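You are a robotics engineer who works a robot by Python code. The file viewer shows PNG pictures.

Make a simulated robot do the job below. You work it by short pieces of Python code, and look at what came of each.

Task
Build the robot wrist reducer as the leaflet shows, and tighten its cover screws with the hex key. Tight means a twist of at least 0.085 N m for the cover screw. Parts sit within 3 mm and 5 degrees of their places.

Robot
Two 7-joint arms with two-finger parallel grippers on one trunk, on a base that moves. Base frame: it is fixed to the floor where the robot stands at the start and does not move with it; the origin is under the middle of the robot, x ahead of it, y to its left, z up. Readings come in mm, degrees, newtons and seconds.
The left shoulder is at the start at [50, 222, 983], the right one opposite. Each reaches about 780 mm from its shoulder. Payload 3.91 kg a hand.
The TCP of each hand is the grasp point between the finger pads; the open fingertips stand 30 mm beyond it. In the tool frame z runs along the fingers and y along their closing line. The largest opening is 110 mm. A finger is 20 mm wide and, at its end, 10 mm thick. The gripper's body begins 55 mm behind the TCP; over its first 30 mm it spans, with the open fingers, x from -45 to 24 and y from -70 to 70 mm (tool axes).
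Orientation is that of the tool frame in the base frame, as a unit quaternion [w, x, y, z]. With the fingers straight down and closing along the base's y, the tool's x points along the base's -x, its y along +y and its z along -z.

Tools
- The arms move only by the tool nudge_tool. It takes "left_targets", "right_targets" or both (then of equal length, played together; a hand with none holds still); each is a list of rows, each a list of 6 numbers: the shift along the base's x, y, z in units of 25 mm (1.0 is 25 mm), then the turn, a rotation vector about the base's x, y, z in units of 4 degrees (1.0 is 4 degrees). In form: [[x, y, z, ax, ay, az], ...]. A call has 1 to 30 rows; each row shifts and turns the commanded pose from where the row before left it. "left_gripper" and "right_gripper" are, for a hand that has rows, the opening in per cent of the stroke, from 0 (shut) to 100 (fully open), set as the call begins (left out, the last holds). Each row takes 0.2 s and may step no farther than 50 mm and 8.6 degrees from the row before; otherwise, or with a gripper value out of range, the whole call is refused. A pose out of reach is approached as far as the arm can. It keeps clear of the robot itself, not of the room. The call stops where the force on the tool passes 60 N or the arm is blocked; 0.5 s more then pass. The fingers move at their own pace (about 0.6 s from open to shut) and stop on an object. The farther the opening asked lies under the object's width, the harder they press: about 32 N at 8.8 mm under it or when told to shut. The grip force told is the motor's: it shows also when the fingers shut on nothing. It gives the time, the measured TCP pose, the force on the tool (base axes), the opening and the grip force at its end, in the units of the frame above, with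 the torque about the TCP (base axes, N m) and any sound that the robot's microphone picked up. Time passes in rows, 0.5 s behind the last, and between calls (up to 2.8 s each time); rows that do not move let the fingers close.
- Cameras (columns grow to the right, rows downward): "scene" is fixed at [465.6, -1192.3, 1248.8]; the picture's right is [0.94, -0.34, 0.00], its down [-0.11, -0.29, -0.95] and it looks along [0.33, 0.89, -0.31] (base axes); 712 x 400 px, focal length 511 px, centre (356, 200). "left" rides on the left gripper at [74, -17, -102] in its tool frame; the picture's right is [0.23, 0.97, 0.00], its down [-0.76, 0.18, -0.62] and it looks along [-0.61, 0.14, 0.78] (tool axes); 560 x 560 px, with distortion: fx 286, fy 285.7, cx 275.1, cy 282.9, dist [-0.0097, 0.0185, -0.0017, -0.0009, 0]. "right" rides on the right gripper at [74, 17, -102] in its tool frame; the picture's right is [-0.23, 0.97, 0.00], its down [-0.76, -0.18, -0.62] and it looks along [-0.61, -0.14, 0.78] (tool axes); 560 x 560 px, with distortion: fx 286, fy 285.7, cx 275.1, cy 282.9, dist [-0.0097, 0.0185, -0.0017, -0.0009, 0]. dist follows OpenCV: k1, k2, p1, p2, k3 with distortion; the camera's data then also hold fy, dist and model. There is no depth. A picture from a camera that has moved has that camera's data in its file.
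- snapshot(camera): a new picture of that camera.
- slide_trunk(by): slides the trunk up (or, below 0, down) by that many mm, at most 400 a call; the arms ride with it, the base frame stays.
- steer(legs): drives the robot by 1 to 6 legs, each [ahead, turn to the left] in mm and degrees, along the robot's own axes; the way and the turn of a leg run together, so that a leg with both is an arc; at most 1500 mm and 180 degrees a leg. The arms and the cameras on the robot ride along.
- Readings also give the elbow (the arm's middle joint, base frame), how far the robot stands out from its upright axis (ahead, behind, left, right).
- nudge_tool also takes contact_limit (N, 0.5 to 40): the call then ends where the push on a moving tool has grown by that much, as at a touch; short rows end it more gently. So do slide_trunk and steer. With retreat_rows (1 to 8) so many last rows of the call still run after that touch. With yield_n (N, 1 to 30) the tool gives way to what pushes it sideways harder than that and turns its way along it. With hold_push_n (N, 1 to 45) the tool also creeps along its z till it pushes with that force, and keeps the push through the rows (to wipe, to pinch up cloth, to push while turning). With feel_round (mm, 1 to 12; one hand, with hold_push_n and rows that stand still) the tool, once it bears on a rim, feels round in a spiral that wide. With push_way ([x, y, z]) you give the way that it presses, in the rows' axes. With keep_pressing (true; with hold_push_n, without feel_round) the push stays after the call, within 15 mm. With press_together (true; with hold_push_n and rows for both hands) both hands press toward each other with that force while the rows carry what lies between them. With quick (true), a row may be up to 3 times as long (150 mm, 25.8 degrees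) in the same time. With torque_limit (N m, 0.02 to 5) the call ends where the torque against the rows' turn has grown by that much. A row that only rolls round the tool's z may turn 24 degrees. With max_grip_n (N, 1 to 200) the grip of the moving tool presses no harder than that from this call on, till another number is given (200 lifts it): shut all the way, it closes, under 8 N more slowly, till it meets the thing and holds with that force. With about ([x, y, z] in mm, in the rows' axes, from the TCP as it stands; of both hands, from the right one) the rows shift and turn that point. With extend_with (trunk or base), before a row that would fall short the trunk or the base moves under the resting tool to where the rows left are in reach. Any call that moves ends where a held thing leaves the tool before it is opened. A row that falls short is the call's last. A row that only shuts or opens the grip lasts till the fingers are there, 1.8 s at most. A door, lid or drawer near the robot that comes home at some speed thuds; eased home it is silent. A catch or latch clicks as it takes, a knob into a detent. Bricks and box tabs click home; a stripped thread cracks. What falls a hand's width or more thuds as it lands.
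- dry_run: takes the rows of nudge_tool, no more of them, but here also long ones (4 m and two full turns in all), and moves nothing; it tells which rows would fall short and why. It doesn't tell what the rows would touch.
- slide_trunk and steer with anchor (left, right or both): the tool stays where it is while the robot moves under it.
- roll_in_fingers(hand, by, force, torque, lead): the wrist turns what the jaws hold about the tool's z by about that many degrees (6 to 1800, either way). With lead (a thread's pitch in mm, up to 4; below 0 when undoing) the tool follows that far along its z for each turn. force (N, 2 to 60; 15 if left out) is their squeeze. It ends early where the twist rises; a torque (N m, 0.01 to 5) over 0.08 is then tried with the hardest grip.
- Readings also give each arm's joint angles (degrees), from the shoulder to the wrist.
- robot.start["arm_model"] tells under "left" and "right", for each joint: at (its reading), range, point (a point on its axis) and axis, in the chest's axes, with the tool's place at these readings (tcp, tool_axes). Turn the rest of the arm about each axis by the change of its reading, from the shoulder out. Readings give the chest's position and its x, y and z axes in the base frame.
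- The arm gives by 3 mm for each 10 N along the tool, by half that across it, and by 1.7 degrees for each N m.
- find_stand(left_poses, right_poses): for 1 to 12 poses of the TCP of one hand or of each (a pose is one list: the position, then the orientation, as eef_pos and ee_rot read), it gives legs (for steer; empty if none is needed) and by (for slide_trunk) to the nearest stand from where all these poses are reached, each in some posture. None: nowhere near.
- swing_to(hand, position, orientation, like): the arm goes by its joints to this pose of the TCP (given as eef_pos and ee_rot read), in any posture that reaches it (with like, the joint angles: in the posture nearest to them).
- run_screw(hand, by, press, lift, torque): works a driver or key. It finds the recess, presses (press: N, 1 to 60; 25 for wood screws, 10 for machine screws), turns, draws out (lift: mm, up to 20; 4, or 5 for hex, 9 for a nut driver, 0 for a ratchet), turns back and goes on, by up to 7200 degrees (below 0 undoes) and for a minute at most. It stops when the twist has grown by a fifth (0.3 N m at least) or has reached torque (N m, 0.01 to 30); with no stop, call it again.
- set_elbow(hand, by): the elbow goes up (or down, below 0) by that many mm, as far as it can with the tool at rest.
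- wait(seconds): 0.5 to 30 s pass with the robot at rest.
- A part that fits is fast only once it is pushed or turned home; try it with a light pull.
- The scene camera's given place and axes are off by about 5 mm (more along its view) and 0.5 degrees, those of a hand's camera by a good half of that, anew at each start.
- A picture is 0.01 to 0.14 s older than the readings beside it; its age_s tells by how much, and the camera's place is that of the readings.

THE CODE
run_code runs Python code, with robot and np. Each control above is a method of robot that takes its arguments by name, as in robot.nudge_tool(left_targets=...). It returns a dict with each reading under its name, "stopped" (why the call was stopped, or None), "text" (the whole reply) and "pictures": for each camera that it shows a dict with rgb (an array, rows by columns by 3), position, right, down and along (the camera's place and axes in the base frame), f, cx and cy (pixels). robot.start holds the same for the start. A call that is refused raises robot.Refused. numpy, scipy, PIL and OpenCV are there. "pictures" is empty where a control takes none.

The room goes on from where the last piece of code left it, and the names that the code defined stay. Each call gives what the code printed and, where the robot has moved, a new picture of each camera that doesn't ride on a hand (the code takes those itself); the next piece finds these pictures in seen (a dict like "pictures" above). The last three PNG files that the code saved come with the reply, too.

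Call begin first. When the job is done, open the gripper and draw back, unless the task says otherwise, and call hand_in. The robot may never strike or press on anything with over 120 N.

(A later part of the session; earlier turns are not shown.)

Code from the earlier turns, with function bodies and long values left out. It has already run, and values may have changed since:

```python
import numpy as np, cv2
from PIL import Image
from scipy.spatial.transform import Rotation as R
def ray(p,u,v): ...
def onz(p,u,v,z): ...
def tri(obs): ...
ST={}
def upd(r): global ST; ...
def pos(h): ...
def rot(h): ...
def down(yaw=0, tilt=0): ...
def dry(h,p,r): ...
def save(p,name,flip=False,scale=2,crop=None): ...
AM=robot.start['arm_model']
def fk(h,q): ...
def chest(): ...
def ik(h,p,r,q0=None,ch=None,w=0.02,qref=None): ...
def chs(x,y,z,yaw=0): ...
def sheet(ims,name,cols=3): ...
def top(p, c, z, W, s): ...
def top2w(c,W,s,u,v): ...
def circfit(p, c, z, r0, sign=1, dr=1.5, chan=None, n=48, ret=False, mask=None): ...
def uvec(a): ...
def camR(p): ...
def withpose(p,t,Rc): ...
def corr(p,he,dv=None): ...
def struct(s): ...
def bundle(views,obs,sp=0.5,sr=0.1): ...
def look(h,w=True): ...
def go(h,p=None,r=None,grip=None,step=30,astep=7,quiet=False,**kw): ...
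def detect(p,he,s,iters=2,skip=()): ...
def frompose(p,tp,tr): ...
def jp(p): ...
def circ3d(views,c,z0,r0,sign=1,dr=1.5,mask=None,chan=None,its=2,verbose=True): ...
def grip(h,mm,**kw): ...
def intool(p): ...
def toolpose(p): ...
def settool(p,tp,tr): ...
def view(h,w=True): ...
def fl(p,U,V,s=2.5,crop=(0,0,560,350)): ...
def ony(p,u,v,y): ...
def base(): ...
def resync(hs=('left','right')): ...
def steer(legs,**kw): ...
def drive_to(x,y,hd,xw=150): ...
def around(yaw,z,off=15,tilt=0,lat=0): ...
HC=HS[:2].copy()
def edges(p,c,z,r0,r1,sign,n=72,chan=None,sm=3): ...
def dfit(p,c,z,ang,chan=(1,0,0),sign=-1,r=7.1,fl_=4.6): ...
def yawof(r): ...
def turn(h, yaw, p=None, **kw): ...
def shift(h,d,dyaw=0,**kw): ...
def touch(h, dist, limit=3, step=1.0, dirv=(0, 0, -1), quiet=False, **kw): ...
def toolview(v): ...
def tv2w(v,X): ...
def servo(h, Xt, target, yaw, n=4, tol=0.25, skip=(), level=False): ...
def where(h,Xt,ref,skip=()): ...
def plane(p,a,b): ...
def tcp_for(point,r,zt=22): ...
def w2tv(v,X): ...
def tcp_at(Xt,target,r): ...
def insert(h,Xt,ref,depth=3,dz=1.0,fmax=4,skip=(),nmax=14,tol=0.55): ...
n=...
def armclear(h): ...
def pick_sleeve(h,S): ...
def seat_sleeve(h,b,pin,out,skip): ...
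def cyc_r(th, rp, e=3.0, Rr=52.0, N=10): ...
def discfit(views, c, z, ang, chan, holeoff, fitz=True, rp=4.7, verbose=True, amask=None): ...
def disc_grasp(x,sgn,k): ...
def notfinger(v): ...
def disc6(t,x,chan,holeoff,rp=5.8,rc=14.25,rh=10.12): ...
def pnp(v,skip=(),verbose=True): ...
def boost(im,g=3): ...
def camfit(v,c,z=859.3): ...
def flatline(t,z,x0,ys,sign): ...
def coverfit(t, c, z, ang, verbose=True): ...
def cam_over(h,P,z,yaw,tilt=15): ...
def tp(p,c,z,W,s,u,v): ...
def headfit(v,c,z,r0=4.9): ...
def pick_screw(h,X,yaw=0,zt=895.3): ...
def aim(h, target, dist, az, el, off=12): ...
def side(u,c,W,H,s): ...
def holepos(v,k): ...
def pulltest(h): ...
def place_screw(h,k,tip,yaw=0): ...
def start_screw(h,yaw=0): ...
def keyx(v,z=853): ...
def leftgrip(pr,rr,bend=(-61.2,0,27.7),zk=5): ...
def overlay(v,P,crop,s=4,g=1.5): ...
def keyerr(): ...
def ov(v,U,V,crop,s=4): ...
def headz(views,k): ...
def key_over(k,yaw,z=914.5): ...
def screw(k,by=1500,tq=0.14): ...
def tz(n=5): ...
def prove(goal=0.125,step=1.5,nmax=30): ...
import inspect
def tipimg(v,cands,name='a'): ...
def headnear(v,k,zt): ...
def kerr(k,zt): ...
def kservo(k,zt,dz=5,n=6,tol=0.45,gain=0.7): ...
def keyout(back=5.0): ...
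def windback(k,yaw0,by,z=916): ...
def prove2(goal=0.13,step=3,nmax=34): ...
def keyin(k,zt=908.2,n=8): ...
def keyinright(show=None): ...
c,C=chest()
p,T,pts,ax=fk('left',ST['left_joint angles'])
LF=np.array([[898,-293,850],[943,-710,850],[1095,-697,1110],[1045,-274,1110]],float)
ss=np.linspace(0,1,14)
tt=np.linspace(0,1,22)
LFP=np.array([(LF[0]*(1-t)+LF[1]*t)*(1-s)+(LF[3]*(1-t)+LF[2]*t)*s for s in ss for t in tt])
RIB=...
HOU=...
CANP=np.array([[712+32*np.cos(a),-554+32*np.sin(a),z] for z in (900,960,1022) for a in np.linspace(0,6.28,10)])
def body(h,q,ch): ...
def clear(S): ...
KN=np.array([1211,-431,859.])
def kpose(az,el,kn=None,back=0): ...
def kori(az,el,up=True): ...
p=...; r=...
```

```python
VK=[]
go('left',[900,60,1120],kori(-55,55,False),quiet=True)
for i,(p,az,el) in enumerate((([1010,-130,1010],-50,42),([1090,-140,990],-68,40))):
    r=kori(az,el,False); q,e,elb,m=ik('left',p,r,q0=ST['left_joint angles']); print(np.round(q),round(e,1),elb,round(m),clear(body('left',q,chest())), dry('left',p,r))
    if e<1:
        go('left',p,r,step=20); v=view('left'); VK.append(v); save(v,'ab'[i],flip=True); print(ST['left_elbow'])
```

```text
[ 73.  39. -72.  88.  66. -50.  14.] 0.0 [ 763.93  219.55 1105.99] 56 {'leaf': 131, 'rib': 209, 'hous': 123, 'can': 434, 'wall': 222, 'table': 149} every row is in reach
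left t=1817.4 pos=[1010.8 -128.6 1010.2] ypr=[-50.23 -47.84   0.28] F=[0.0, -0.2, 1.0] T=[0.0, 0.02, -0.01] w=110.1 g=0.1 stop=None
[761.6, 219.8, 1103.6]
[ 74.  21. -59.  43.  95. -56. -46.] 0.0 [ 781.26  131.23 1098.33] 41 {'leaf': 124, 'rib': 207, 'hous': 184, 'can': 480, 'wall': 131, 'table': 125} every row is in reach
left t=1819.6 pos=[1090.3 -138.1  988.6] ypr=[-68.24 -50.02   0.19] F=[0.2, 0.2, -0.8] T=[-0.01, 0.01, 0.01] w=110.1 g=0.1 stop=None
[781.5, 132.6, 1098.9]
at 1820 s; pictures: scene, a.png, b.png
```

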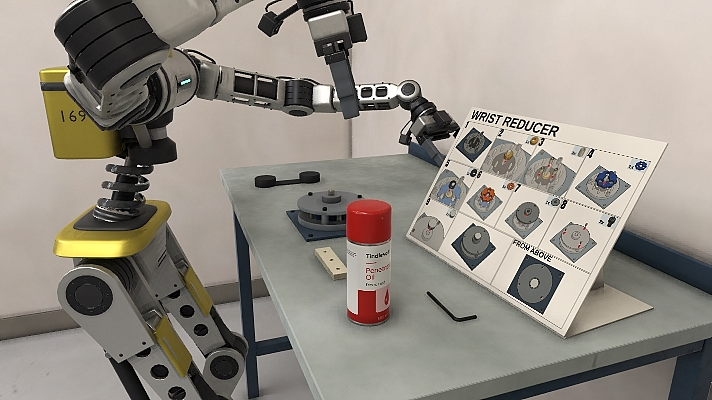

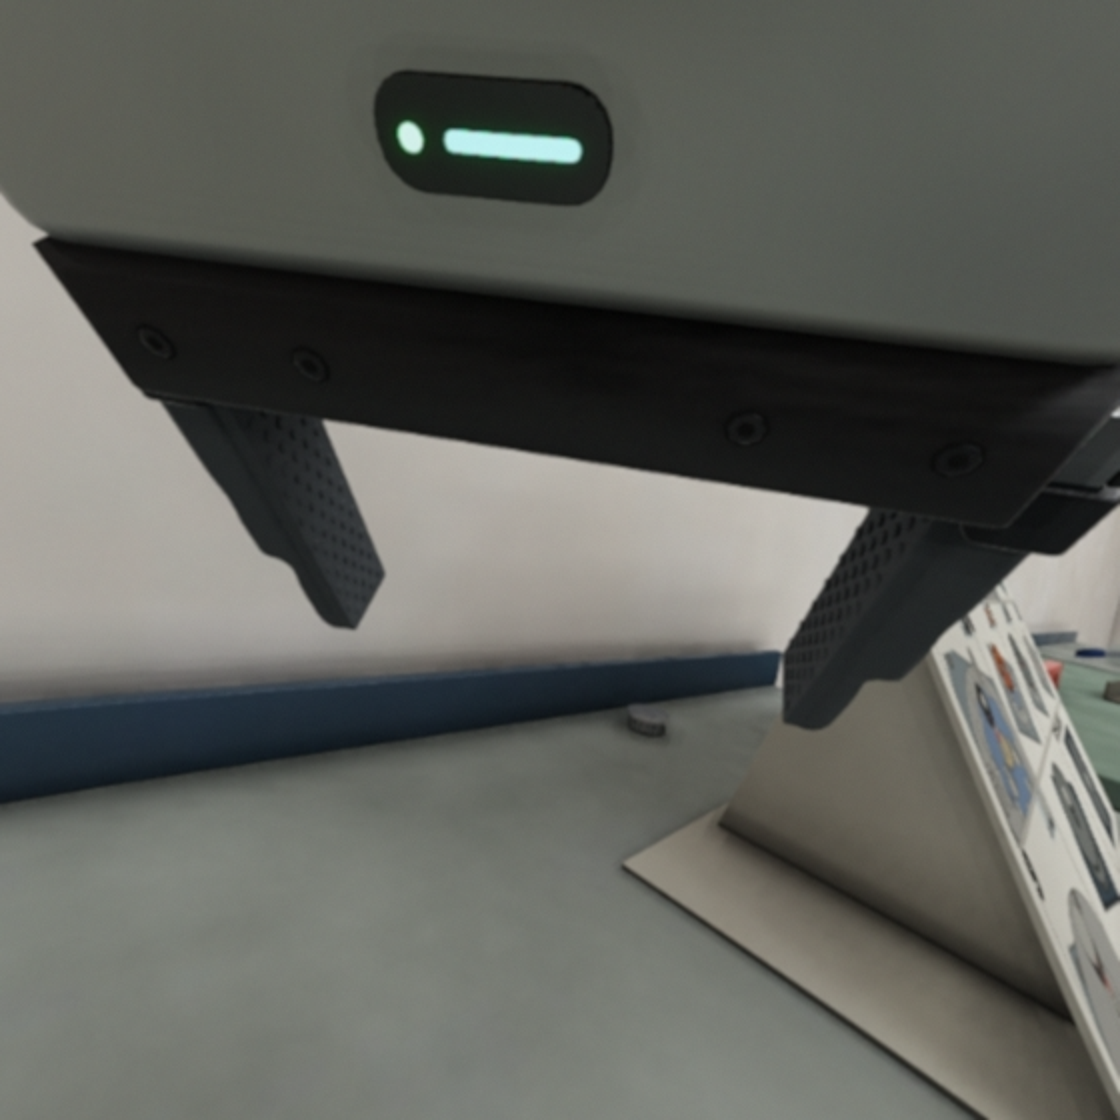

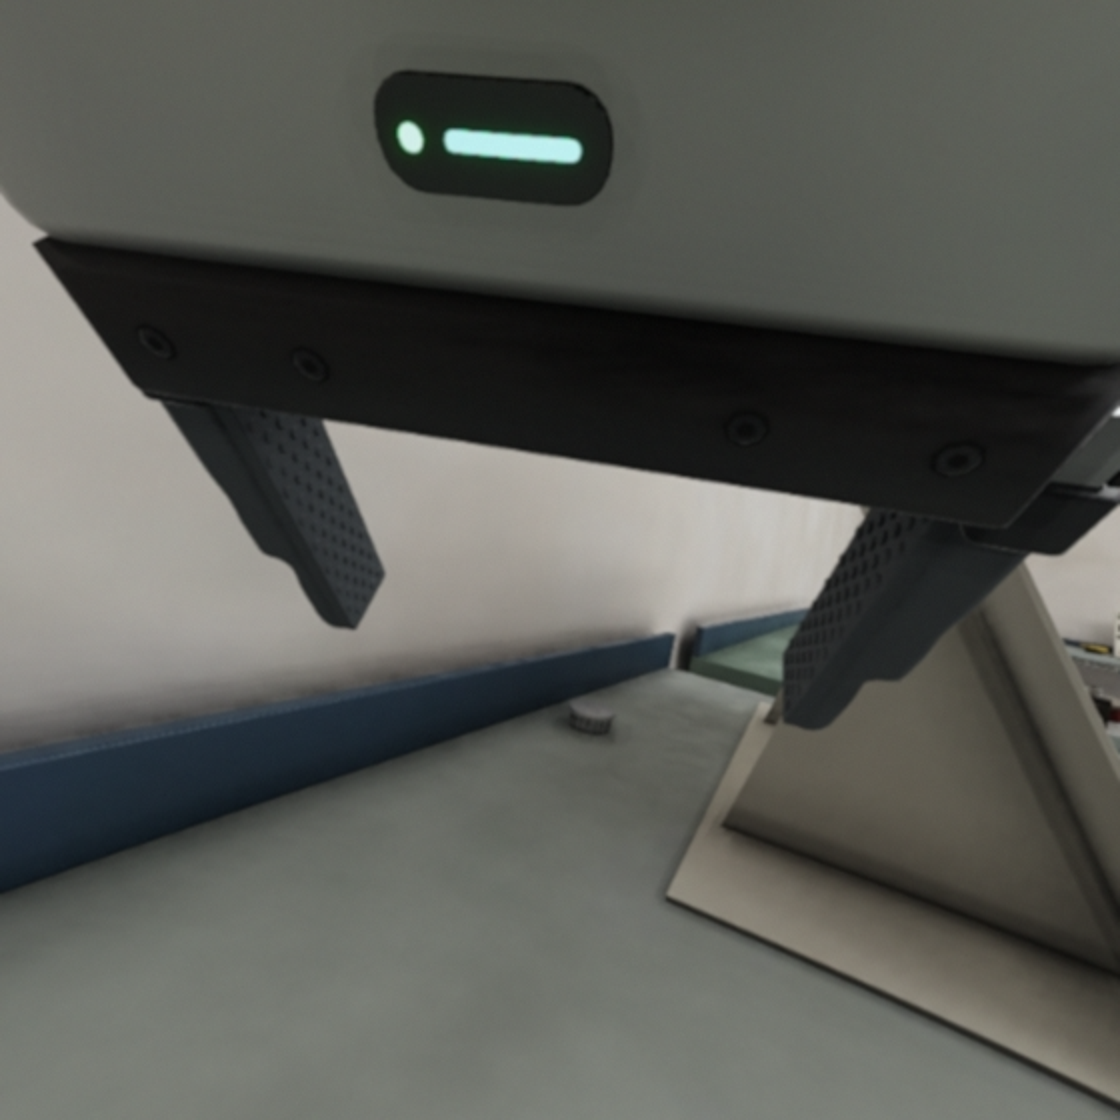

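```python
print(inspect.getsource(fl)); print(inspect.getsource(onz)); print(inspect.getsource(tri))
def F2(x,y): return np.array([559.0-(x-0.5)/2+0.0,559.0-(y-0.5)/2])
A,B=VK
print('base corner',onz(A,F2(622,865),853),onz(B,F2(668,897),853))
print('rib foot',onz(A,F2(719,823),853),onz(B,F2(723,824),853), 'rib front',onz(A,F2(1073,1022),853),onz(B,F2(1110,975),853))
print('base far',onz(B,F2(760,703),853))
print('knob top',onz(A,F2(648,713),865),onz(B,F2(591,712),865))
print('knob bottom front',onz(A,F2(649,737),850.3),onz(B,F2(591,735),850.3))
print('rail foot',onz(A,F2(0,802),850.3),onz(A,F2(600,711),850.3),onz(B,F2(0,892),850.3),onz(B,F2(540,708),850.3))
def onplane(v,uv,p0,n):
    o=v['position']; d=ray(v,uv); d=np.array(d).reshape(-1)[:3]; return o+d*((np.array(p0)-o)@n)/(d@n)
n=np.array([-0.11,0.994,0]); pr=onz(B,F2(723,824),853)
for uv in ((780,724),(955,622),(1110,955)): print('rib',onplane(B,F2(*uv),pr,n))
print('rib A',onplane(A,F2(783,714),pr,n))
for v,c,nm in ((A,(648,720),'a'),(B,(591,720),'b')):
    u=F2(*c); x0,y0=int(u[0])-22,int(u[1])-16
    a=v['rgb'][y0:y0+32,x0:x0+44].astype(float); a=np.clip(a/np.percentile(a,99)*240,0,255).astype(np.uint8)
    Image.fromarray(a).resize((880,640),Image.BICUBIC).rotate(180).save(nm+'.png')
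```

```text
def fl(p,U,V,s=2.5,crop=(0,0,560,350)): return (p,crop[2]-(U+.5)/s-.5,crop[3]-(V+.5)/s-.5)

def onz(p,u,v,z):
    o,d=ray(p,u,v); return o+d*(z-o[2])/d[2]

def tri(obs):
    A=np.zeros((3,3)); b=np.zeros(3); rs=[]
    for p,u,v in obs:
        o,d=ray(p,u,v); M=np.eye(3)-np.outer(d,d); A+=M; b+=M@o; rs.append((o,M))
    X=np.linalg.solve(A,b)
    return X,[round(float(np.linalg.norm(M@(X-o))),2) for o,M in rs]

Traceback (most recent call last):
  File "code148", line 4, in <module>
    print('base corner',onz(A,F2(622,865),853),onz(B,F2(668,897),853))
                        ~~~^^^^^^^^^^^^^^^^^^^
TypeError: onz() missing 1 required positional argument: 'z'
at 1820 s; pictures: none, as the robot has not moved
```

```python
def OZ(v,xy,z): return onz(v,*F2(*xy),z)
print('base corner',OZ(A,(622,865),853),OZ(B,(668,897),853))
print('rib foot',OZ(A,(719,823),853),OZ(B,(723,824),853), 'rib front',OZ(A,(1073,1022),853),OZ(B,(1110,975),853))
print('base far',OZ(B,(760,703),853))
print('knob top',tri([(A,*F2(648,713)),(B,*F2(591,712))]))
print('knob bottom front',OZ(A,(649,737),850.3),OZ(B,(591,735),850.3))
print('rail foot',OZ(A,(0,802),850.3),OZ(A,(600,711),850.3),OZ(B,(0,892),850.3),OZ(B,(540,708),850.3))
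def onplane(v,uv,p0,n):
    o,d=ray(v,*uv); return o+d*((np.array(p0)-o)@n)/(d@n)
n=np.array([-0.11,0.994,0]); pr=OZ(B,(723,824),853)
for uv in ((780,724),(955,622),(1110,955)): print('rib',onplane(B,F2(*uv),pr,n))
print('rib A',onplane(A,F2(783,714),pr,n))
for v,c,nm in ((A,(648,720),'a'),(B,(591,720),'b')):
    u=F2(*c); x0,y0=int(u[0])-22,int(u[1])-16
    a=v['rgb'][y0:y0+32,x0:x0+44].astype(float); a=np.clip(a/np.percentile(a,99)*240,0,255).astype(np.uint8)
    Image.fromarray(a).resize((880,640),Image.BICUBIC).rotate(180).save(nm+'.png')
```

```text
base corner [1088.32 -269.52  853.  ] [1086.64 -269.97  853.  ]
rib foot [1089.73 -358.3   853.  ] [1086.6  -359.07  853.  ] rib front [ 929.54 -374.74  853.  ] [ 923.12 -372.86  853.  ]
base far [1132.48 -683.64  853.  ]
knob top (array([1211.59, -428.29,  866.48]), [1.32, 1.32])
knob bottom front [1203.84 -425.39  850.3 ] [1205.08 -422.1   850.3 ]
rail foot [1261.66  -35.54  850.3 ] [1262.69 -424.57  850.3 ] [1259.8  -106.86  850.3 ] [1262.96 -438.49  850.3 ]
rib [1067.53 -361.18  916.59]
rib [ 998.94 -368.77  989.37]
rib [ 922.8  -377.19  859.38]
rib A [1065.69 -361.38  931.34]
at 1820 s; pictures: a.png, b.png
```

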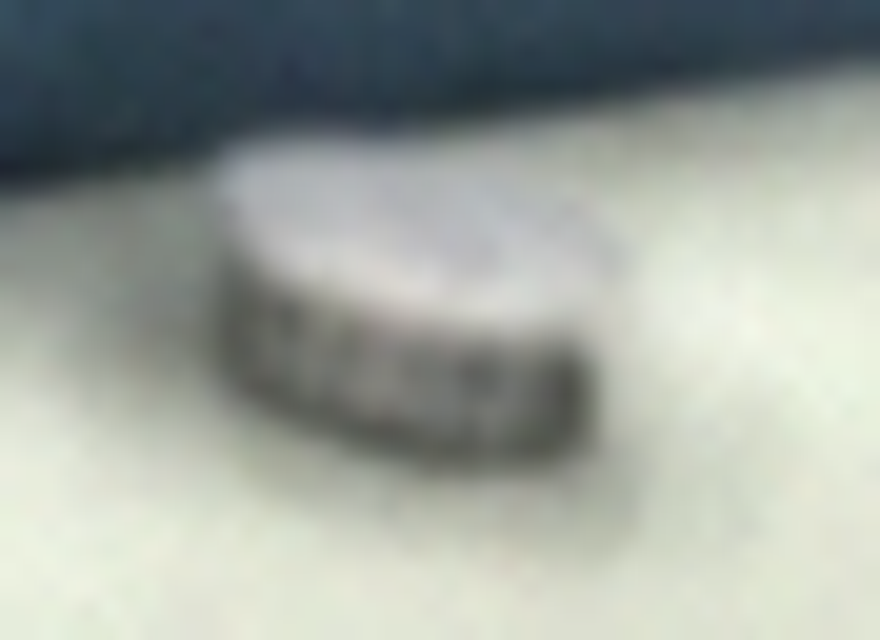

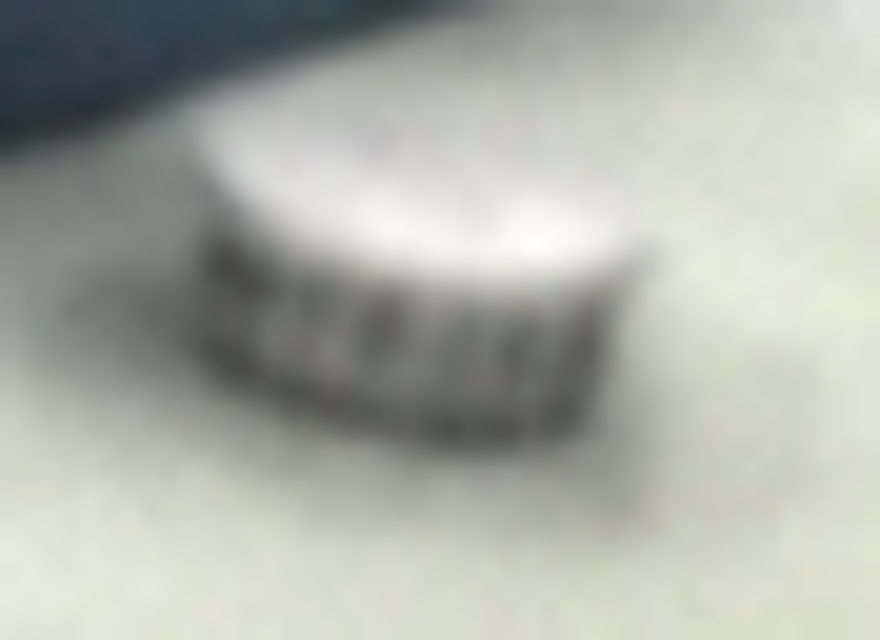

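```python
KN=np.array([1212,-436,857.])
EDGE=np.array([LF[0]+(LF[3]-LF[0])*s+[dx,0,0] for s in np.linspace(0,1,40) for dx in (0,12)])
LFP=np.array([(LF[0]*(1-t)+LF[1]*t)*(1-s)+(LF[3]*(1-t)+LF[2]*t)*s+[6,0,0] for s in np.linspace(0,1,14) for t in np.linspace(0,1,18)]); LFP=np.r_[LFP,EDGE]
RIB=np.array([np.array([920,-375,850])*(1-a-b)+np.array([1089,-359,850])*a+np.array([1025,-365,1070])*b for a in np.linspace(0,1,11) for b in np.linspace(0,1,11) if a+b<=1.001])
def body(h,q,ch):
    c,C=ch; p,T,pts,ax=fk(h,q); P=[C@x+c for x in pts]; p=C@p+c; T=C@T; S=[]
    for a,b,r0,r1 in ((P[1],P[3],55,55),(P[3],P[4],52,45),(P[4],P[5],42,38),(P[5],p-T[:,2]*100,42,40)):
        for s in np.linspace(0,1,9): S.append([*(a+(b-a)*s),r0+(r1-r0)*s])
    for x in (-45,24):
        for y in (-60,0,60):
            for z in (-55,-100): S.append([*(p+T@[x,y,z]),2])
    S.append([*(p+T@[74,-17 if h=='left' else 17,-108]),28])
    return np.array(S)
def clearf(S):
    o=[float((np.linalg.norm(S[:,None,:3]-X[None],axis=2).min(1)-S[:,3]).min()) for X in (LFP,RIB,HOU)]
    return np.array(o+[float((1275-S[:,0]-S[:,3]).min())])
from scipy.optimize import minimize
def hipx(hd,front=55,half=172): a=np.radians(-hd); return front*np.cos(a)+half*abs(np.sin(a))
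def plan(hd,gap,up,cz=None,by=None,q0=None,bx=None):
    rg=np.array(AM['left']['range']); sx=-1 if up else 1
    bx_=595-gap-hipx(hd) if bx is None else bx
    def parts(x):
        ch=chs(bx_,x[7],x[8],hd); c,C=ch; p,T,pts,ax=fk('left',x[:7]); return ch,C@p+c,C@T
    def eq(x):
        ch,p,T=parts(x); return np.r_[(p+T@[10*sx,0,30]-[KN[0],KN[1],853])/10,T[2,1]*20]
    def ineq(x):
        ch,p,T=parts(x); S=body('left',x[:7],ch); cl=clearf(S)
        return np.r_[(cl[:2]-x[9])/10,(cl[2]-x[9]-20)/10,(cl[3]-x[9]*0.7)/10,((S[36:,2]-S[36:,3]).min()-868)/10,-sx*T[2,0]*5]
    b=[(a+10,c-10) for a,c in rg]; b[3]=(25,130)
    b+=[(-450,0) if by is None else (by,by),(1050,1200) if cz is None else (cz,cz),(-100,100)]
    best=None
    for q in ([q0] if q0 is not None else ([85,26,-104,30,-40,36,-50],[80,30,-90,50,70,-30,-140]) if up else ([80,30,-90,50,70,-30,20],[85,26,-104,30,-40,36,120])):
        x0=np.r_[q,-250 if by is None else by,1090 if cz is None else cz,0]; sc=np.r_[[10]*7,50,50,10]
        s=minimize(lambda z:-z[9],x0/sc,bounds=[(l/k,u/k) for (l,u),k in zip(b,sc)],constraints=[{'type':'eq','fun':lambda z:eq(z*sc)},{'type':'ineq','fun':lambda z:ineq(z*sc)}],method='SLSQP',options={'maxiter':60,'eps':1e-3,'ftol':1e-3})
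        x=s.x*sc
        if np.abs(eq(x)).max()<0.1 and ineq(x).min()>-0.1:
            ch,p,T=parts(x); el=np.degrees(np.arcsin(-T[2,2])); az=np.degrees(np.arctan2(T[1,2],T[0,2]))
            c,C=ch; E=C@fk('left',x[:7])[2][3]+c
            print(hd,gap,up,'base',np.round([bx_,x[7],x[8]]).tolist(),'az/el',round(az),round(el),'q',np.round(x[:7]).astype(int).tolist(),'elbow',np.round(E).tolist(),clear(body('left',x[:7],ch)))
            if best is None or x[9]>best[9]: best=x
    return best
import time; t=time.time()
for hd in (-30,-50):
    for up in (True,False): plan(hd,25,up)
print(time.time()-t)
```

```text
-30 25 True base [436.0, -291.0, 1061.0] az/el -68 33 q [83, 28, -95, 28, -35, 43, -65] elbow [886.0, -150.0, 1027.0] {'leaf': 38, 'rib': 36, 'hous': 57, 'can': 332, 'wall': 25, 'table': 18}
-30 25 True base [436.0, -268.0, 1053.0] az/el -43 33 q [80, 33, -86, 55, 69, -28, -162] elbow [886.0, -102.0, 1011.0] {'leaf': 9, 'rib': 11, 'hous': 52, 'can': 367, 'wall': 59, 'table': 17}
-30 25 False base [436.0, -329.0, 1050.0] az/el -64 41 q [80, 33, -72, 36, 107, -51, -45] elbow [886.0, -161.0, 1010.0] {'leaf': 21, 'rib': 42, 'hous': 43, 'can': 307, 'wall': 19, 'table': 18}
-30 25 False base [436.0, -328.0, 1050.0] az/el -64 41 q [79, 33, -69, 36, -76, 52, 136] elbow [886.0, -161.0, 1007.0] {'leaf': 21, 'rib': 42, 'hous': 41, 'can': 307, 'wall': 19, 'table': 18}
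-50 25 True base [403.0, -249.0, 1191.0] az/el -24 57 q [84, 32, -137, 25, -56, 33, 19] elbow [882.0, -247.0, 1148.0] {'leaf': -22, 'rib': -9, 'hous': 189, 'can': 288, 'wall': 33, 'table': 53}
-50 25 True base [403.0, -393.0, 1161.0] az/el 35 61 q [83, 43, -111, 31, 79, -66, -98] elbow [896.0, -344.0, 1127.0] {'leaf': -23, 'rib': 9, 'hous': 198, 'can': 186, 'wall': 36, 'table': 58}
-50 25 False base [403.0, -300.0, 1195.0] az/el -45 60 q [84, 41, -137, 26, -28, 37, 152] elbow [895.0, -255.0, 1155.0] {'leaf': -25, 'rib': 18, 'hous': 202, 'can': 278, 'wall': 15, 'table': 62}
18.449828386306763
at 1820 s; pictures: none, as the robot has not moved
```

```python
s=robot.snapshot(camera='scene')['pictures']['scene']
Image.fromarray(s['rgb']).crop((20,40,340,400)).resize((960,1080),Image.BICUBIC).save('a.png')
q0=[83,28,-95,28,-35,43,-65]
for hd in (-20,-30,-40,-50,-60):
    x=plan(hd,25,True,q0=q0); 
    if x is not None: q0=list(x[:7])
q0=[83,28,-95,28,-35,43,-65]
for hd in (-30,-45):
  for cz in (1100,1150):
    x=plan(hd,25,True,q0=q0,cz=cz)
```

```text
-20 25 True base [459.0, -353.0, 1057.0] az/el -67 33 q [84, 24, -95, 32, -37, 43, -65] elbow [879.0, -158.0, 1024.0] {'leaf': 33, 'rib': 33, 'hous': 53, 'can': 309, 'wall': 27, 'table': 18}
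-30 25 True base [436.0, -287.0, 1062.0] az/el -68 33 q [83, 27, -94, 26, -36, 43, -66] elbow [885.0, -152.0, 1026.0] {'leaf': 37, 'rib': 36, 'hous': 56, 'can': 332, 'wall': 25, 'table': 18}
-40 25 True base [417.0, -251.0, 1082.0] az/el -68 33 q [79, 38, -89, 29, -39, 41, -65] elbow [891.0, -142.0, 1034.0] {'leaf': 41, 'rib': 36, 'hous': 69, 'can': 343, 'wall': 25, 'table': 18}
-50 25 True base [403.0, -273.0, 1050.0] az/el -68 33 q [92, 61, -113, 47, -21, 36, -68] elbow [901.0, -131.0, 1049.0] {'leaf': 44, 'rib': 36, 'hous': 67, 'can': 311, 'wall': 25, 'table': 18}
-60 25 True base [394.0, -183.0, 1050.0] az/el -66 39 q [94, 61, -114, 40, -35, 37, -51] elbow [909.0, -129.0, 1053.0] {'leaf': 35, 'rib': 34, 'hous': 72, 'can': 348, 'wall': 24, 'table': 28}
-30 25 True base [436.0, -313.0, 1100.0] az/el -66 33 q [77, 31, -90, 30, -37, 40, -68] elbow [883.0, -155.0, 1043.0] {'leaf': 32, 'rib': 32, 'hous': 77, 'can': 321, 'wall': 27, 'table': 18}
-30 25 True base [436.0, -326.0, 1150.0] az/el -62 33 q [70, 32, -84, 31, -40, 34, -69] elbow [876.0, -161.0, 1063.0] {'leaf': 22, 'rib': 22, 'hous': 101, 'can': 318, 'wall': 33, 'table': 17}
-45 25 True base [409.0, -239.0, 1100.0] az/el -68 33 q [79, 43, -101, 30, -23, 38, -71] elbow [895.0, -144.0, 1054.0] {'leaf': 38, 'rib': 36, 'hous': 89, 'can': 342, 'wall': 25, 'table': 18}
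-45 25 True base [409.0, -279.0, 1150.0] az/el -66 33 q [61, 46, -62, 32, -53, 39, -68] elbow [884.0, -156.0, 1052.0] {'leaf': 30, 'rib': 30, 'hous': 90, 'can': 320, 'wall': 28, 'table': 18}
at 1820 s; pictures: a.png
```

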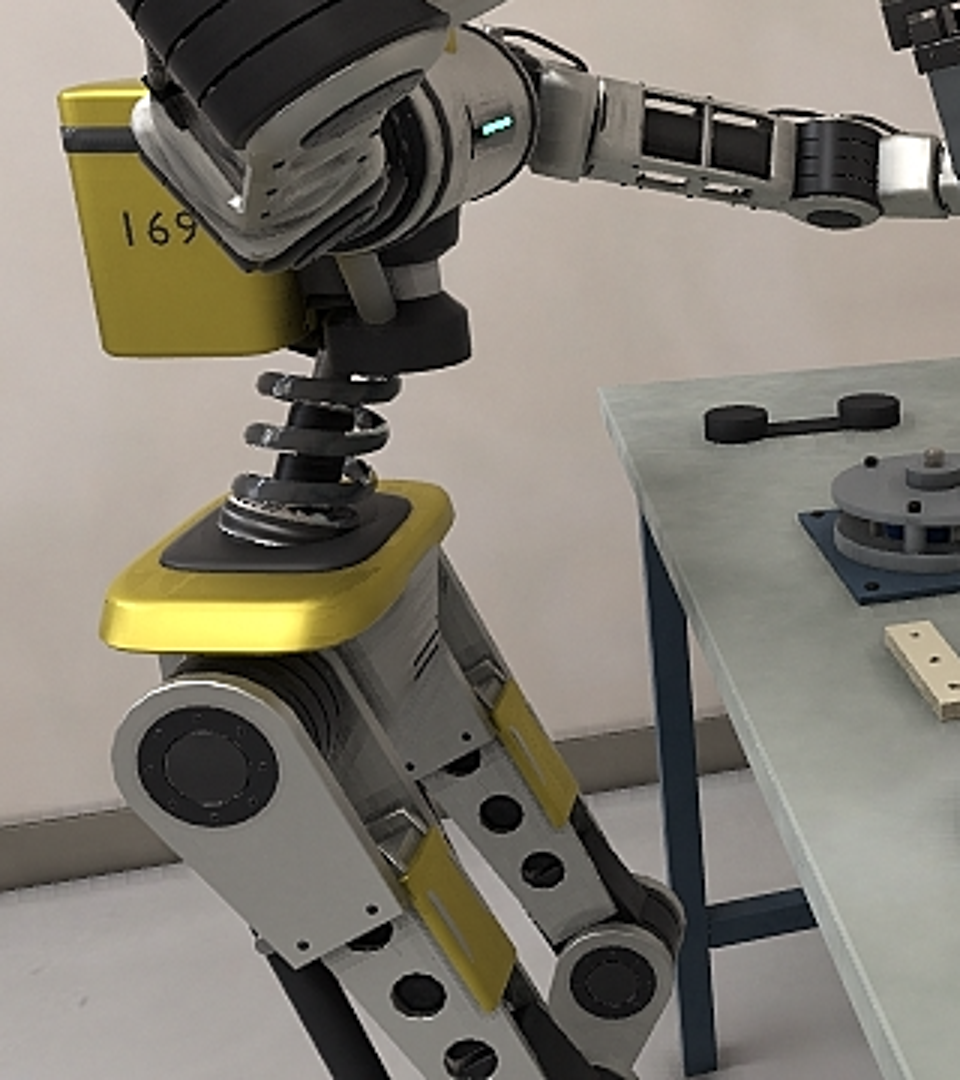

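```python
bx,by,bh=base(); Rb=R.from_euler('z',bh,degrees=True)
def rob(X): return Rb.inv().apply(np.array(X)-[bx,by,0])
for z in (820,840,860):
    print(z,[np.round(rob(onz(s,20+u/3,40+v/3,z))[:2]).tolist() for u,v in ((325,652),(372,622),(453,520),(445,535),(103,640))])
ch=chs(417,-251,1085,-40)
pk,rk_=kpose(-66,35); print(pk)
for q in ([79,38,-89,29,-39,41,-65],[79,38,-89,29,141,-41,115]):
    for back in (0,30,70,120,180,250):
        p,r=kpose(-66,35,back=back); q,e,elb,m=ik('left',p,r,q0=q,ch=ch,qref=q)
        print(back,np.round(q).tolist(),round(e,1),np.round(elb).tolist(),round(m),clear(body('left',q,ch)))
go('left',[960,0,1080],kori(-55,50,False),quiet=True); go('left',[780,190,1150],down(-50,-25)); print(ST['left_joint angles'],ST['left_elbow'],ST['stands out'])
```

```text
820 [[-12.0, -63.0], [4.0, -14.0], [5.0, 203.0], [8.0, 166.0], [-171.0, -30.0]]
840 [[5.0, -109.0], [20.0, -62.0], [22.0, 145.0], [24.0, 109.0], [-146.0, -77.0]]
860 [[23.0, -155.0], [37.0, -110.0], [38.0, 87.0], [41.0, 53.0], [-121.0, -125.0]]
[1204.34 -418.79  878.4 ]
0 [80.0, 38.0, -92.0, 31.0, -41.0, 39.0, -60.0] 0.0 [892.0, -141.0, 1041.0] 29 {'leaf': 36, 'rib': 32, 'hous': 75, 'can': 344, 'wall': 27, 'table': 21}
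30 [83.0, 47.0, -95.0, 45.0, -44.0, 35.0, -54.0] 0.0 [895.0, -97.0, 1057.0] 43 {'leaf': 51, 'rib': 32, 'hous': 91, 'can': 364, 'wall': 37, 'table': 38}
70 [87.0, 55.0, -98.0, 57.0, -47.0, 34.0, -48.0] 0.0 [890.0, -53.0, 1074.0] 49 {'leaf': 63, 'rib': 42, 'hous': 111, 'can': 374, 'wall': 50, 'table': 61}
120 [93.0, 64.0, -100.0, 68.0, -52.0, 35.0, -43.0] 0.0 [877.0, -7.0, 1089.0] 47 {'leaf': 63, 'rib': 60, 'hous': 125, 'can': 374, 'wall': 67, 'table': 90}
180 [98.0, 74.0, -100.0, 77.0, -57.0, 40.0, -38.0] 0.0 [855.0, 38.0, 1096.0] 47 {'leaf': 40, 'rib': 91, 'hous': 132, 'can': 374, 'wall': 87, 'table': 124}
250 [104.0, 84.0, -97.0, 84.0, -61.0, 49.0, -35.0] 0.0 [826.0, 79.0, 1095.0] 50 {'leaf': 49, 'rib': 138, 'hous': 137, 'can': 374, 'wall': 110, 'table': 164}
0 [80.0, 38.0, -92.0, 31.0, 139.0, -39.0, 120.0] 0.0 [892.0, -141.0, 1041.0] 25 {'leaf': 36, 'rib': 32, 'hous': 75, 'can': 344, 'wall': 27, 'table': 21}
30 [83.0, 47.0, -95.0, 45.0, 136.0, -35.0, 126.0] 0.0 [895.0, -97.0, 1057.0] 28 {'leaf': 51, 'rib': 32, 'hous': 91, 'can': 364, 'wall': 37, 'table': 38}
70 [87.0, 55.0, -98.0, 57.0, 133.0, -34.0, 132.0] 0.0 [890.0, -53.0, 1074.0] 31 {'leaf': 64, 'rib': 42, 'hous': 111, 'can': 374, 'wall': 50, 'table': 61}
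120 [93.0, 64.0, -100.0, 68.0, 128.0, -35.0, 137.0] 0.0 [877.0, -7.0, 1089.0] 35 {'leaf': 63, 'rib': 60, 'hous': 125, 'can': 374, 'wall': 67, 'table': 90}
180 [98.0, 74.0, -100.0, 77.0, 123.0, -40.0, 142.0] 0.0 [855.0, 38.0, 1096.0] 30 {'leaf': 40, 'rib': 91, 'hous': 132, 'can': 374, 'wall': 87, 'table': 124}
250 [104.0, 84.0, -97.0, 84.0, 119.0, -49.0, 145.0] 0.0 [826.0, 79.0, 1095.0] 27 {'leaf': 49, 'rib': 138, 'hous': 137, 'can': 374, 'wall': 110, 'table': 164}
left t=1824.6 pos=[ 778.7  189.1 1151.2] ypr=[-50.4  -25.18   0.23] F=[0.3, 0.3, 0.0] T=[0.0, -0.03, 0.03] w=110.1 g=0.0 stop=None
[87.0, 100.9, -52.3, 123.3, 114.2, -93.0, -6.4] [530.3, 409.7, 1180.5] [439.0, 293.0, 580.0, 550.0]
at 1825 s; pictures: scene
```

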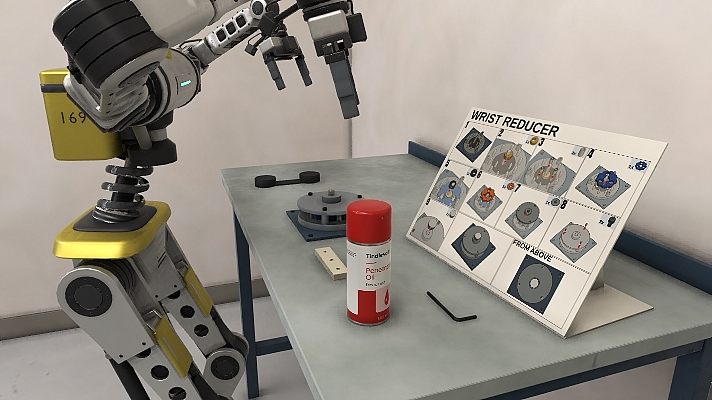

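```python
x0,y0,h0=base(); L=(x0-160)/np.cos(np.radians(h0)); steer([[-L,0]])
x0,y0,h0=base(); a=np.degrees(np.arctan2(-262-y0,430-x0)); steer([[0,a-h0]])
x0,y0,h0=base(); D=np.hypot(430-x0,-262-y0); steer([[D-70,0]])
print(pos('left'),pos('right'),ST['right_elbow'],ST['stands out'])
```

```text
steer None [162.8 -26.5 -15.3] 1166.9
steer None [163.1 -26.4 -41.1] 1166.9
steer None [ 372.8 -209.6  -41. ] 1167.1
[ 848.6 -131.7 1150.2] [ 474.6 -717.6 1179.4] [175.0, -685.9, 1247.9] [438.0, 293.0, 580.0, 550.0]
at 1830 s; pictures: scene
```

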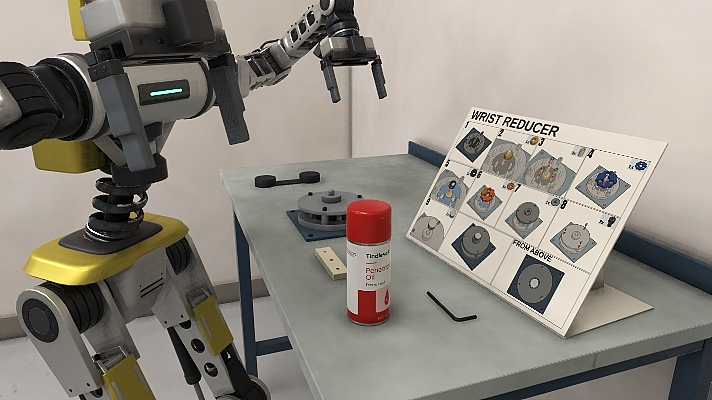

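```python
go('left',[830,-20,1180],down(-65,-25),quiet=True)
p,r=np.array([520,-640,1040.]),down(85,-22)
q,e,elb,m=ik('right',p,r,q0=ST['right_joint angles']); print(np.round(q),e,elb,m,clear(body('right',q,chest())),ST['right_joint angles'],yawof(rot('right')))
p,r=np.array([520,-640,1040.]),down(40,-15)
q,e,elb,m=ik('right',p,r,q0=ST['right_joint angles']); print(np.round(q),e,elb,m,clear(body('right',q,chest())))
```

```text
[ 96.  60. -90. 104. 116. -91. -81.] 0.0001196637531007638 [ 226.02 -706.74 1191.76] 23.795818990281575 {'leaf': 433, 'rib': 485, 'hous': 485, 'can': 143, 'wall': 691, 'table': 999} [127.5, 66.7, -97.3, 108.4, 101.9, -100.9, 47.1] -46.21056394871796
[ 95.  66. -86. 117. 103. -84. -30.] 6.894214053760909e-05 [ 197.49 -701.73 1186.46] 27.38042964957546 {'leaf': 439, 'rib': 508, 'hous': 476, 'can': 163, 'wall': 692, 'table': 999}
at 1832 s; pictures: scene
```

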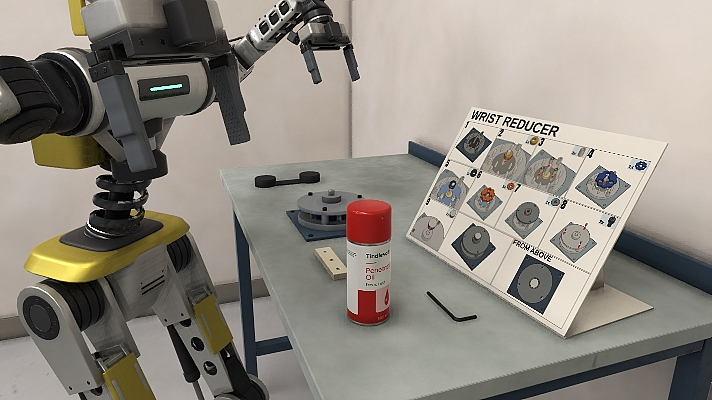

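```python
go('right',[490,-700,1130],down(20,-15),quiet=True)
go('right',[480,-700,1080],down(85,-20)); v=view('right'); save(v,'a',flip=True); print(v['position'])
```

```text
right t=1836.7 pos=[ 481.3 -699.1 1081.7] ypr=[ 85.16 -20.22  -0.13] F=[-0.3, 0.3, 0.3] T=[0.0, -0.02, 0.01] w=109.9 g=0.2 stop=None
[ 452.83 -800.61 1151.11]
at 1837 s; pictures: scene, a.png
```

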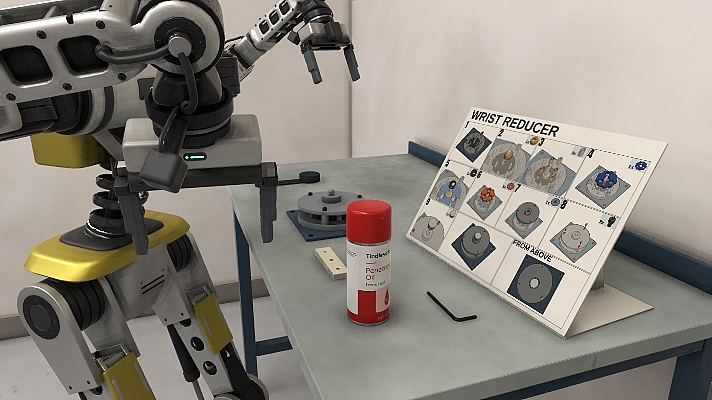

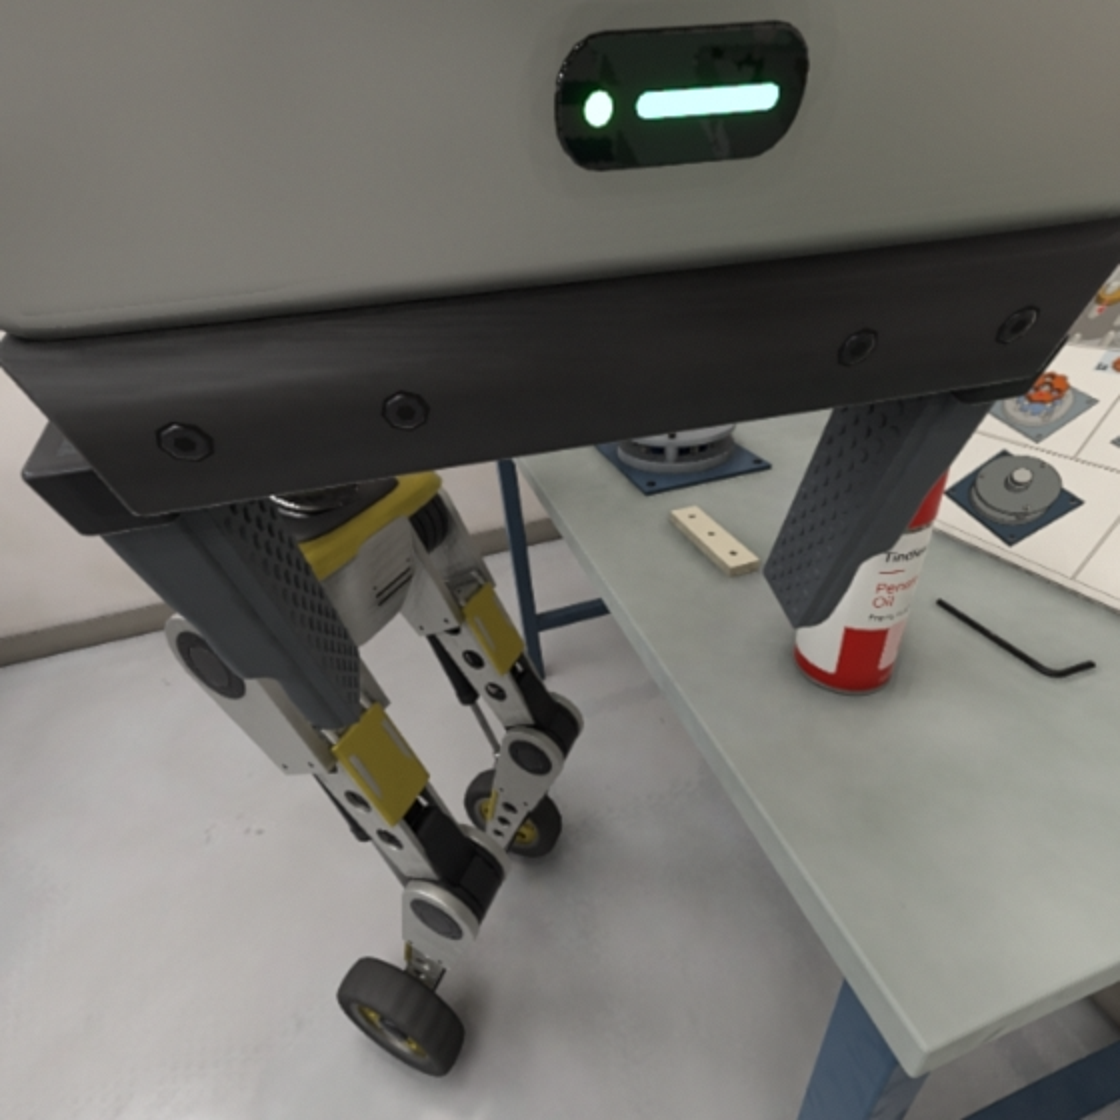

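```python
shift('right',[-30,0,70],quiet=True)
steer([[72,0]],contact_limit=10)
r=upd(robot.slide_trunk(by=1090-chest()[0][2],contact_limit=10)); resync(); print(r['stopped'],chest()[0],base(),pos('left'),pos('right'))
v=view('right'); save(v,'a',flip=True)
print(ST['left_joint angles'],ST['left_elbow'])
for q in ([79,38,-89,29,-39,41,-65],[79,38,-89,29,141,-41,115]):
    for back in (0,30,120,250,320):
        p,r=kpose(-68,35,back=back); q,e,elb,m=ik('left',p,r,q0=q,qref=q)
        print(back,np.round(q).tolist(),round(e,1),np.round(elb).tolist(),round(m),clear(body('left',q,chest())))
```

```text
steer stopped in leg 1: the robot was blocked (the scanner: something stands in the base's way); the commanded pose is now the measured one [ 411.6 -242.8  -41. ] 1170.9
  ! stopped in leg 1: the robot was blocked (the scanner: something stands in the base's way); the commanded pose is now the measured one
None [ 410.1 -242.7 1093. ] (np.float64(410.1), np.float64(-242.7), np.float64(-41.04686978646356)) [ 866.9  -55.4 1100. ] [ 488.1 -731.5 1072.6]
[92.1, 119.5, -50.6, 120.5, 120.0, -101.1, -13.2] [668.6, 181.1, 1101.3]
0 [78.0, 28.0, -87.0, 9.0, -37.0, 49.0, -71.0] 0.0 [876.0, -189.0, 1039.0] 7 {'leaf': 18, 'rib': 36, 'hous': 74, 'can': 311, 'wall': 24, 'table': 21}
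30 [81.0, 44.0, -92.0, 36.0, -41.0, 40.0, -60.0] 0.0 [890.0, -112.0, 1055.0] 34 {'leaf': 51, 'rib': 35, 'hous': 90, 'can': 361, 'wall': 33, 'table': 38}
120 [88.0, 63.0, -95.0, 62.0, -50.0, 39.0, -48.0] 0.0 [877.0, -15.0, 1086.0] 52 {'leaf': 67, 'rib': 65, 'hous': 126, 'can': 381, 'wall': 61, 'table': 90}
250 [97.0, 82.0, -90.0, 79.0, -58.0, 50.0, -41.0] 0.0 [830.0, 74.0, 1100.0] 57 {'leaf': 56, 'rib': 145, 'hous': 144, 'can': 381, 'wall': 101, 'table': 164}
320 [101.0, 90.0, -86.0, 82.0, -59.0, 60.0, -40.0] 0.0 [804.0, 104.0, 1098.0] 55 {'leaf': 103, 'rib': 199, 'hous': 149, 'can': 381, 'wall': 122, 'table': 188}
0 [78.0, 28.0, -87.0, 9.0, 143.0, -49.0, 108.0] 0.0 [876.0, -189.0, 1039.0] 7 {'leaf': 18, 'rib': 36, 'hous': 74, 'can': 310, 'wall': 24, 'table': 21}
30 [81.0, 44.0, -92.0, 36.0, 139.0, -40.0, 120.0] 0.0 [890.0, -112.0, 1055.0] 25 {'leaf': 51, 'rib': 35, 'hous': 90, 'can': 361, 'wall': 33, 'table': 38}
120 [88.0, 63.0, -95.0, 62.0, 131.0, -39.0, 131.0] 0.0 [877.0, -15.0, 1087.0] 33 {'leaf': 67, 'rib': 65, 'hous': 126, 'can': 381, 'wall': 61, 'table': 90}
250 [97.0, 82.0, -91.0, 79.0, 123.0, -50.0, 139.0] 0.0 [830.0, 74.0, 1100.0] 33 {'leaf': 56, 'rib': 145, 'hous': 144, 'can': 381, 'wall': 101, 'table': 164}
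320 [102.0, 90.0, -87.0, 82.0, 121.0, -60.0, 140.0] 0.0 [804.0, 104.0, 1098.0] 32 {'leaf': 103, 'rib': 199, 'hous': 149, 'can': 381, 'wall': 122, 'table': 188}
at 1848 s; pictures: scene, a.png
```

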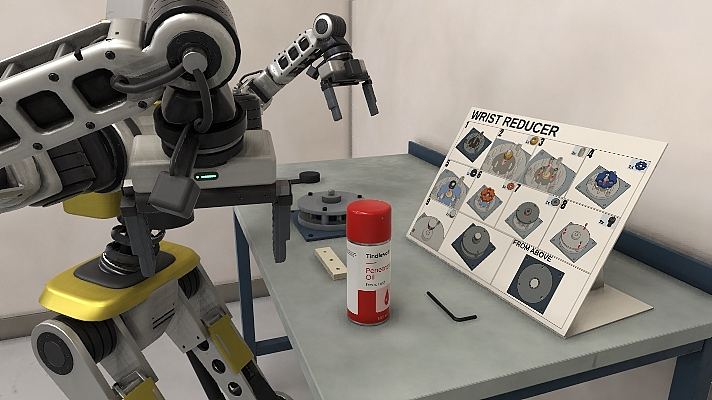

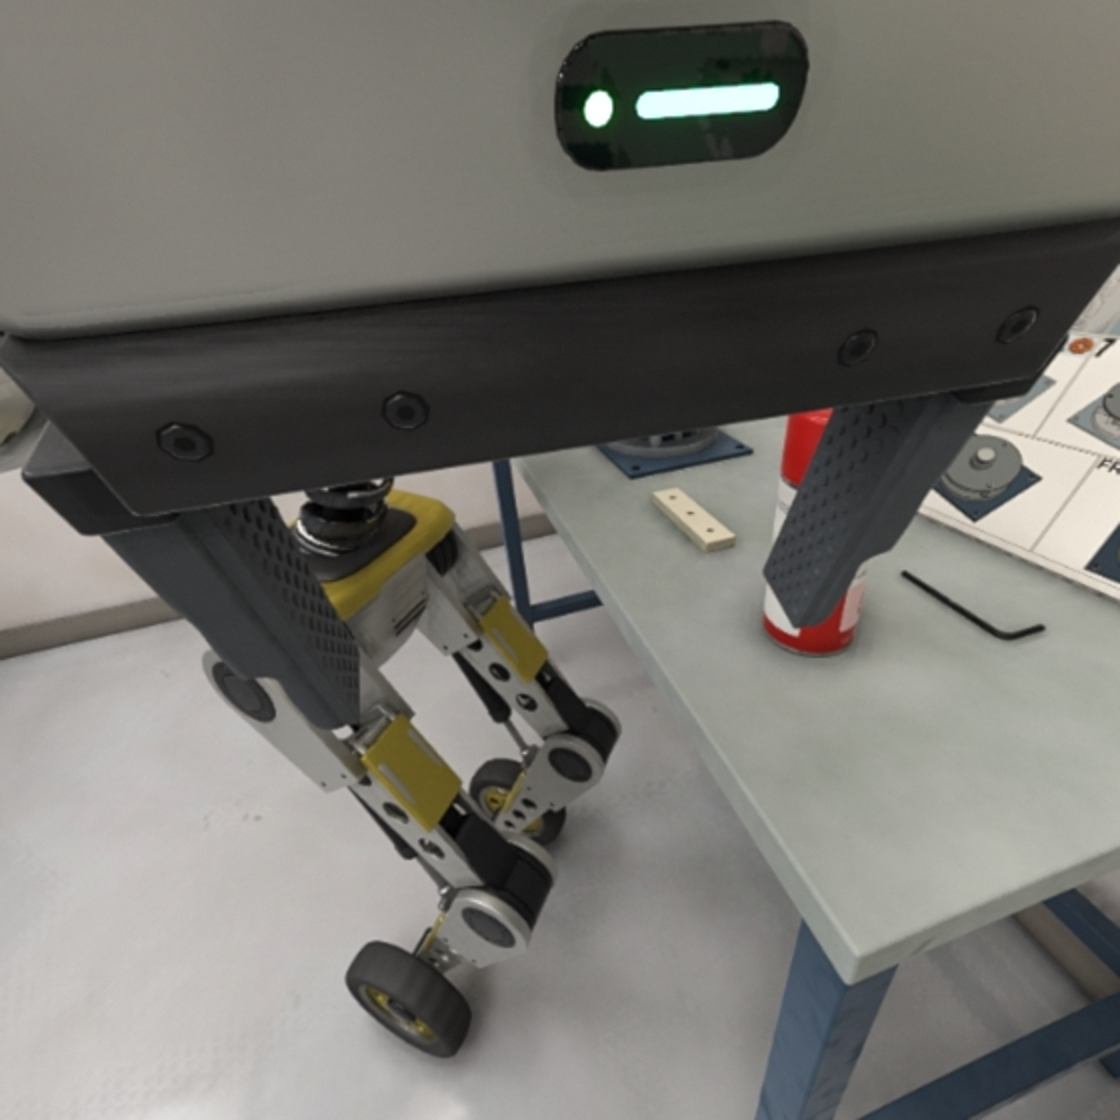

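```python
print(ST['text'][-400:])
for cz in (1090,1060,1040):
  for az,el in ((-68,33),(-65,33),(-62,33),(-62,36),(-58,35)):
    p,r=kpose(az,el); ch=chs(410.1,-242.7,cz,-41.05)
    q,e,elb,m=ik('left',p,r,q0=[79,38,-89,29,141,-41,115],qref=[79,38,-89,29,141,-41,115],ch=ch)
    print(cz,az,el,np.round(q).tolist(),round(e,1),np.round(elb).tolist(),round(m),clear(body('left',q,ch)))
```

```text
: 109.9
right_grasp_force: 0.1
right_joint angles: [113.5, 66.7, -90.2, 94.5, 123.0, -111.4, -88.4]
right_elbow: [224.1, -725.0, 1144.0]
trunk travel left (down, up): [-332.0, 151.0]
robot x, y, heading: [413.7, -240.1, -41.1]
stands out: [471.0, 293.0, 551.0, 547.0]
chest position: [410.1, -242.7, 1093.0]
chest axes: [[0.7542, -0.6567, 0.0], [0.6567, 0.7542, 0.0], [0.0, 0.0, 1.0]]
stops so far: 1
1090 -68 33 [78.0, 33.0, -86.0, 18.0, 143.0, -45.0, 110.0] 0.0 [881.0, -165.0, 1035.0] 16 {'leaf': 31, 'rib': 36, 'hous': 69, 'can': 329, 'wall': 25, 'table': 18}
1090 -65 33 [78.0, 37.0, -89.0, 28.0, 141.0, -37.0, 117.0] 0.0 [885.0, -143.0, 1038.0] 23 {'leaf': 36, 'rib': 29, 'hous': 73, 'can': 344, 'wall': 29, 'table': 18}
1090 -62 33 [79.0, 40.0, -93.0, 35.0, 139.0, -32.0, 124.0] 0.0 [887.0, -131.0, 1043.0] 25 {'leaf': 34, 'rib': 22, 'hous': 78, 'can': 351, 'wall': 33, 'table': 18}
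1090 -62 36 [81.0, 38.0, -95.0, 32.0, 137.0, -35.0, 127.0] 0.0 [887.0, -141.0, 1048.0] 27 {'leaf': 27, 'rib': 24, 'hous': 81, 'can': 346, 'wall': 31, 'table': 23}
1090 -58 35 [82.0, 41.0, -100.0, 39.0, 134.0, -27.0, 136.0] 0.0 [889.0, -127.0, 1055.0] 30 {'leaf': 25, 'rib': 17, 'hous': 87, 'can': 354, 'wall': 37, 'table': 21}
1060 -68 33 [81.0, 37.0, -89.0, 26.0, 141.0, -43.0, 116.0] 0.0 [887.0, -147.0, 1022.0] 23 {'leaf': 40, 'rib': 36, 'hous': 54, 'can': 340, 'wall': 25, 'table': 18}
1060 -65 33 [82.0, 40.0, -92.0, 33.0, 139.0, -37.0, 123.0] 0.0 [889.0, -131.0, 1026.0] 25 {'leaf': 42, 'rib': 29, 'hous': 58, 'can': 349, 'wall': 29, 'table': 18}
1060 -62 33 [83.0, 42.0, -96.0, 38.0, 136.0, -32.0, 129.0] 0.0 [890.0, -122.0, 1031.0] 28 {'leaf': 39, 'rib': 22, 'hous': 63, 'can': 354, 'wall': 33, 'table': 18}
1060 -62 36 [85.0, 40.0, -98.0, 36.0, 135.0, -35.0, 132.0] 0.0 [890.0, -132.0, 1036.0] 29 {'leaf': 31, 'rib': 24, 'hous': 65, 'can': 349, 'wall': 31, 'table': 23}
1060 -58 35 [87.0, 42.0, -104.0, 42.0, 132.0, -28.0, 141.0] 0.0 [891.0, -120.0, 1044.0] 31 {'leaf': 28, 'rib': 17, 'hous': 71, 'can': 355, 'wall': 37, 'table': 21}
1040 -68 33 [84.0, 39.0, -91.0, 28.0, 139.0, -43.0, 119.0] 0.0 [889.0, -140.0, 1013.0] 25 {'leaf': 44, 'rib': 36, 'hous': 42, 'can': 344, 'wall': 25, 'table': 18}
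1040 -65 33 [85.0, 41.0, -94.0, 35.0, 137.0, -38.0, 126.0] 0.0 [890.0, -126.0, 1017.0] 27 {'leaf': 44, 'rib': 29, 'hous': 46, 'can': 351, 'wall': 29, 'table': 18}
1040 -62 33 [86.0, 43.0, -98.0, 40.0, 135.0, -33.0, 132.0] 0.0 [891.0, -118.0, 1022.0] 29 {'leaf': 41, 'rib': 22, 'hous': 51, 'can': 356, 'wall': 33, 'table': 18}
1040 -62 36 [88.0, 41.0, -99.0, 37.0, 133.0, -36.0, 135.0] 0.0 [891.0, -128.0, 1027.0] 31 {'leaf': 33, 'rib': 24, 'hous': 52, 'can': 350, 'wall': 31, 'table': 23}
1040 -58 35 [90.0, 43.0, -104.0, 44.0, 130.0, -29.0, 144.0] 0.0 [892.0, -117.0, 1034.0] 28 {'leaf': 30, 'rib': 17, 'hous': 58, 'can': 356, 'wall': 37, 'table': 21}
at 1848 s; pictures: none, as the robot has not moved
```

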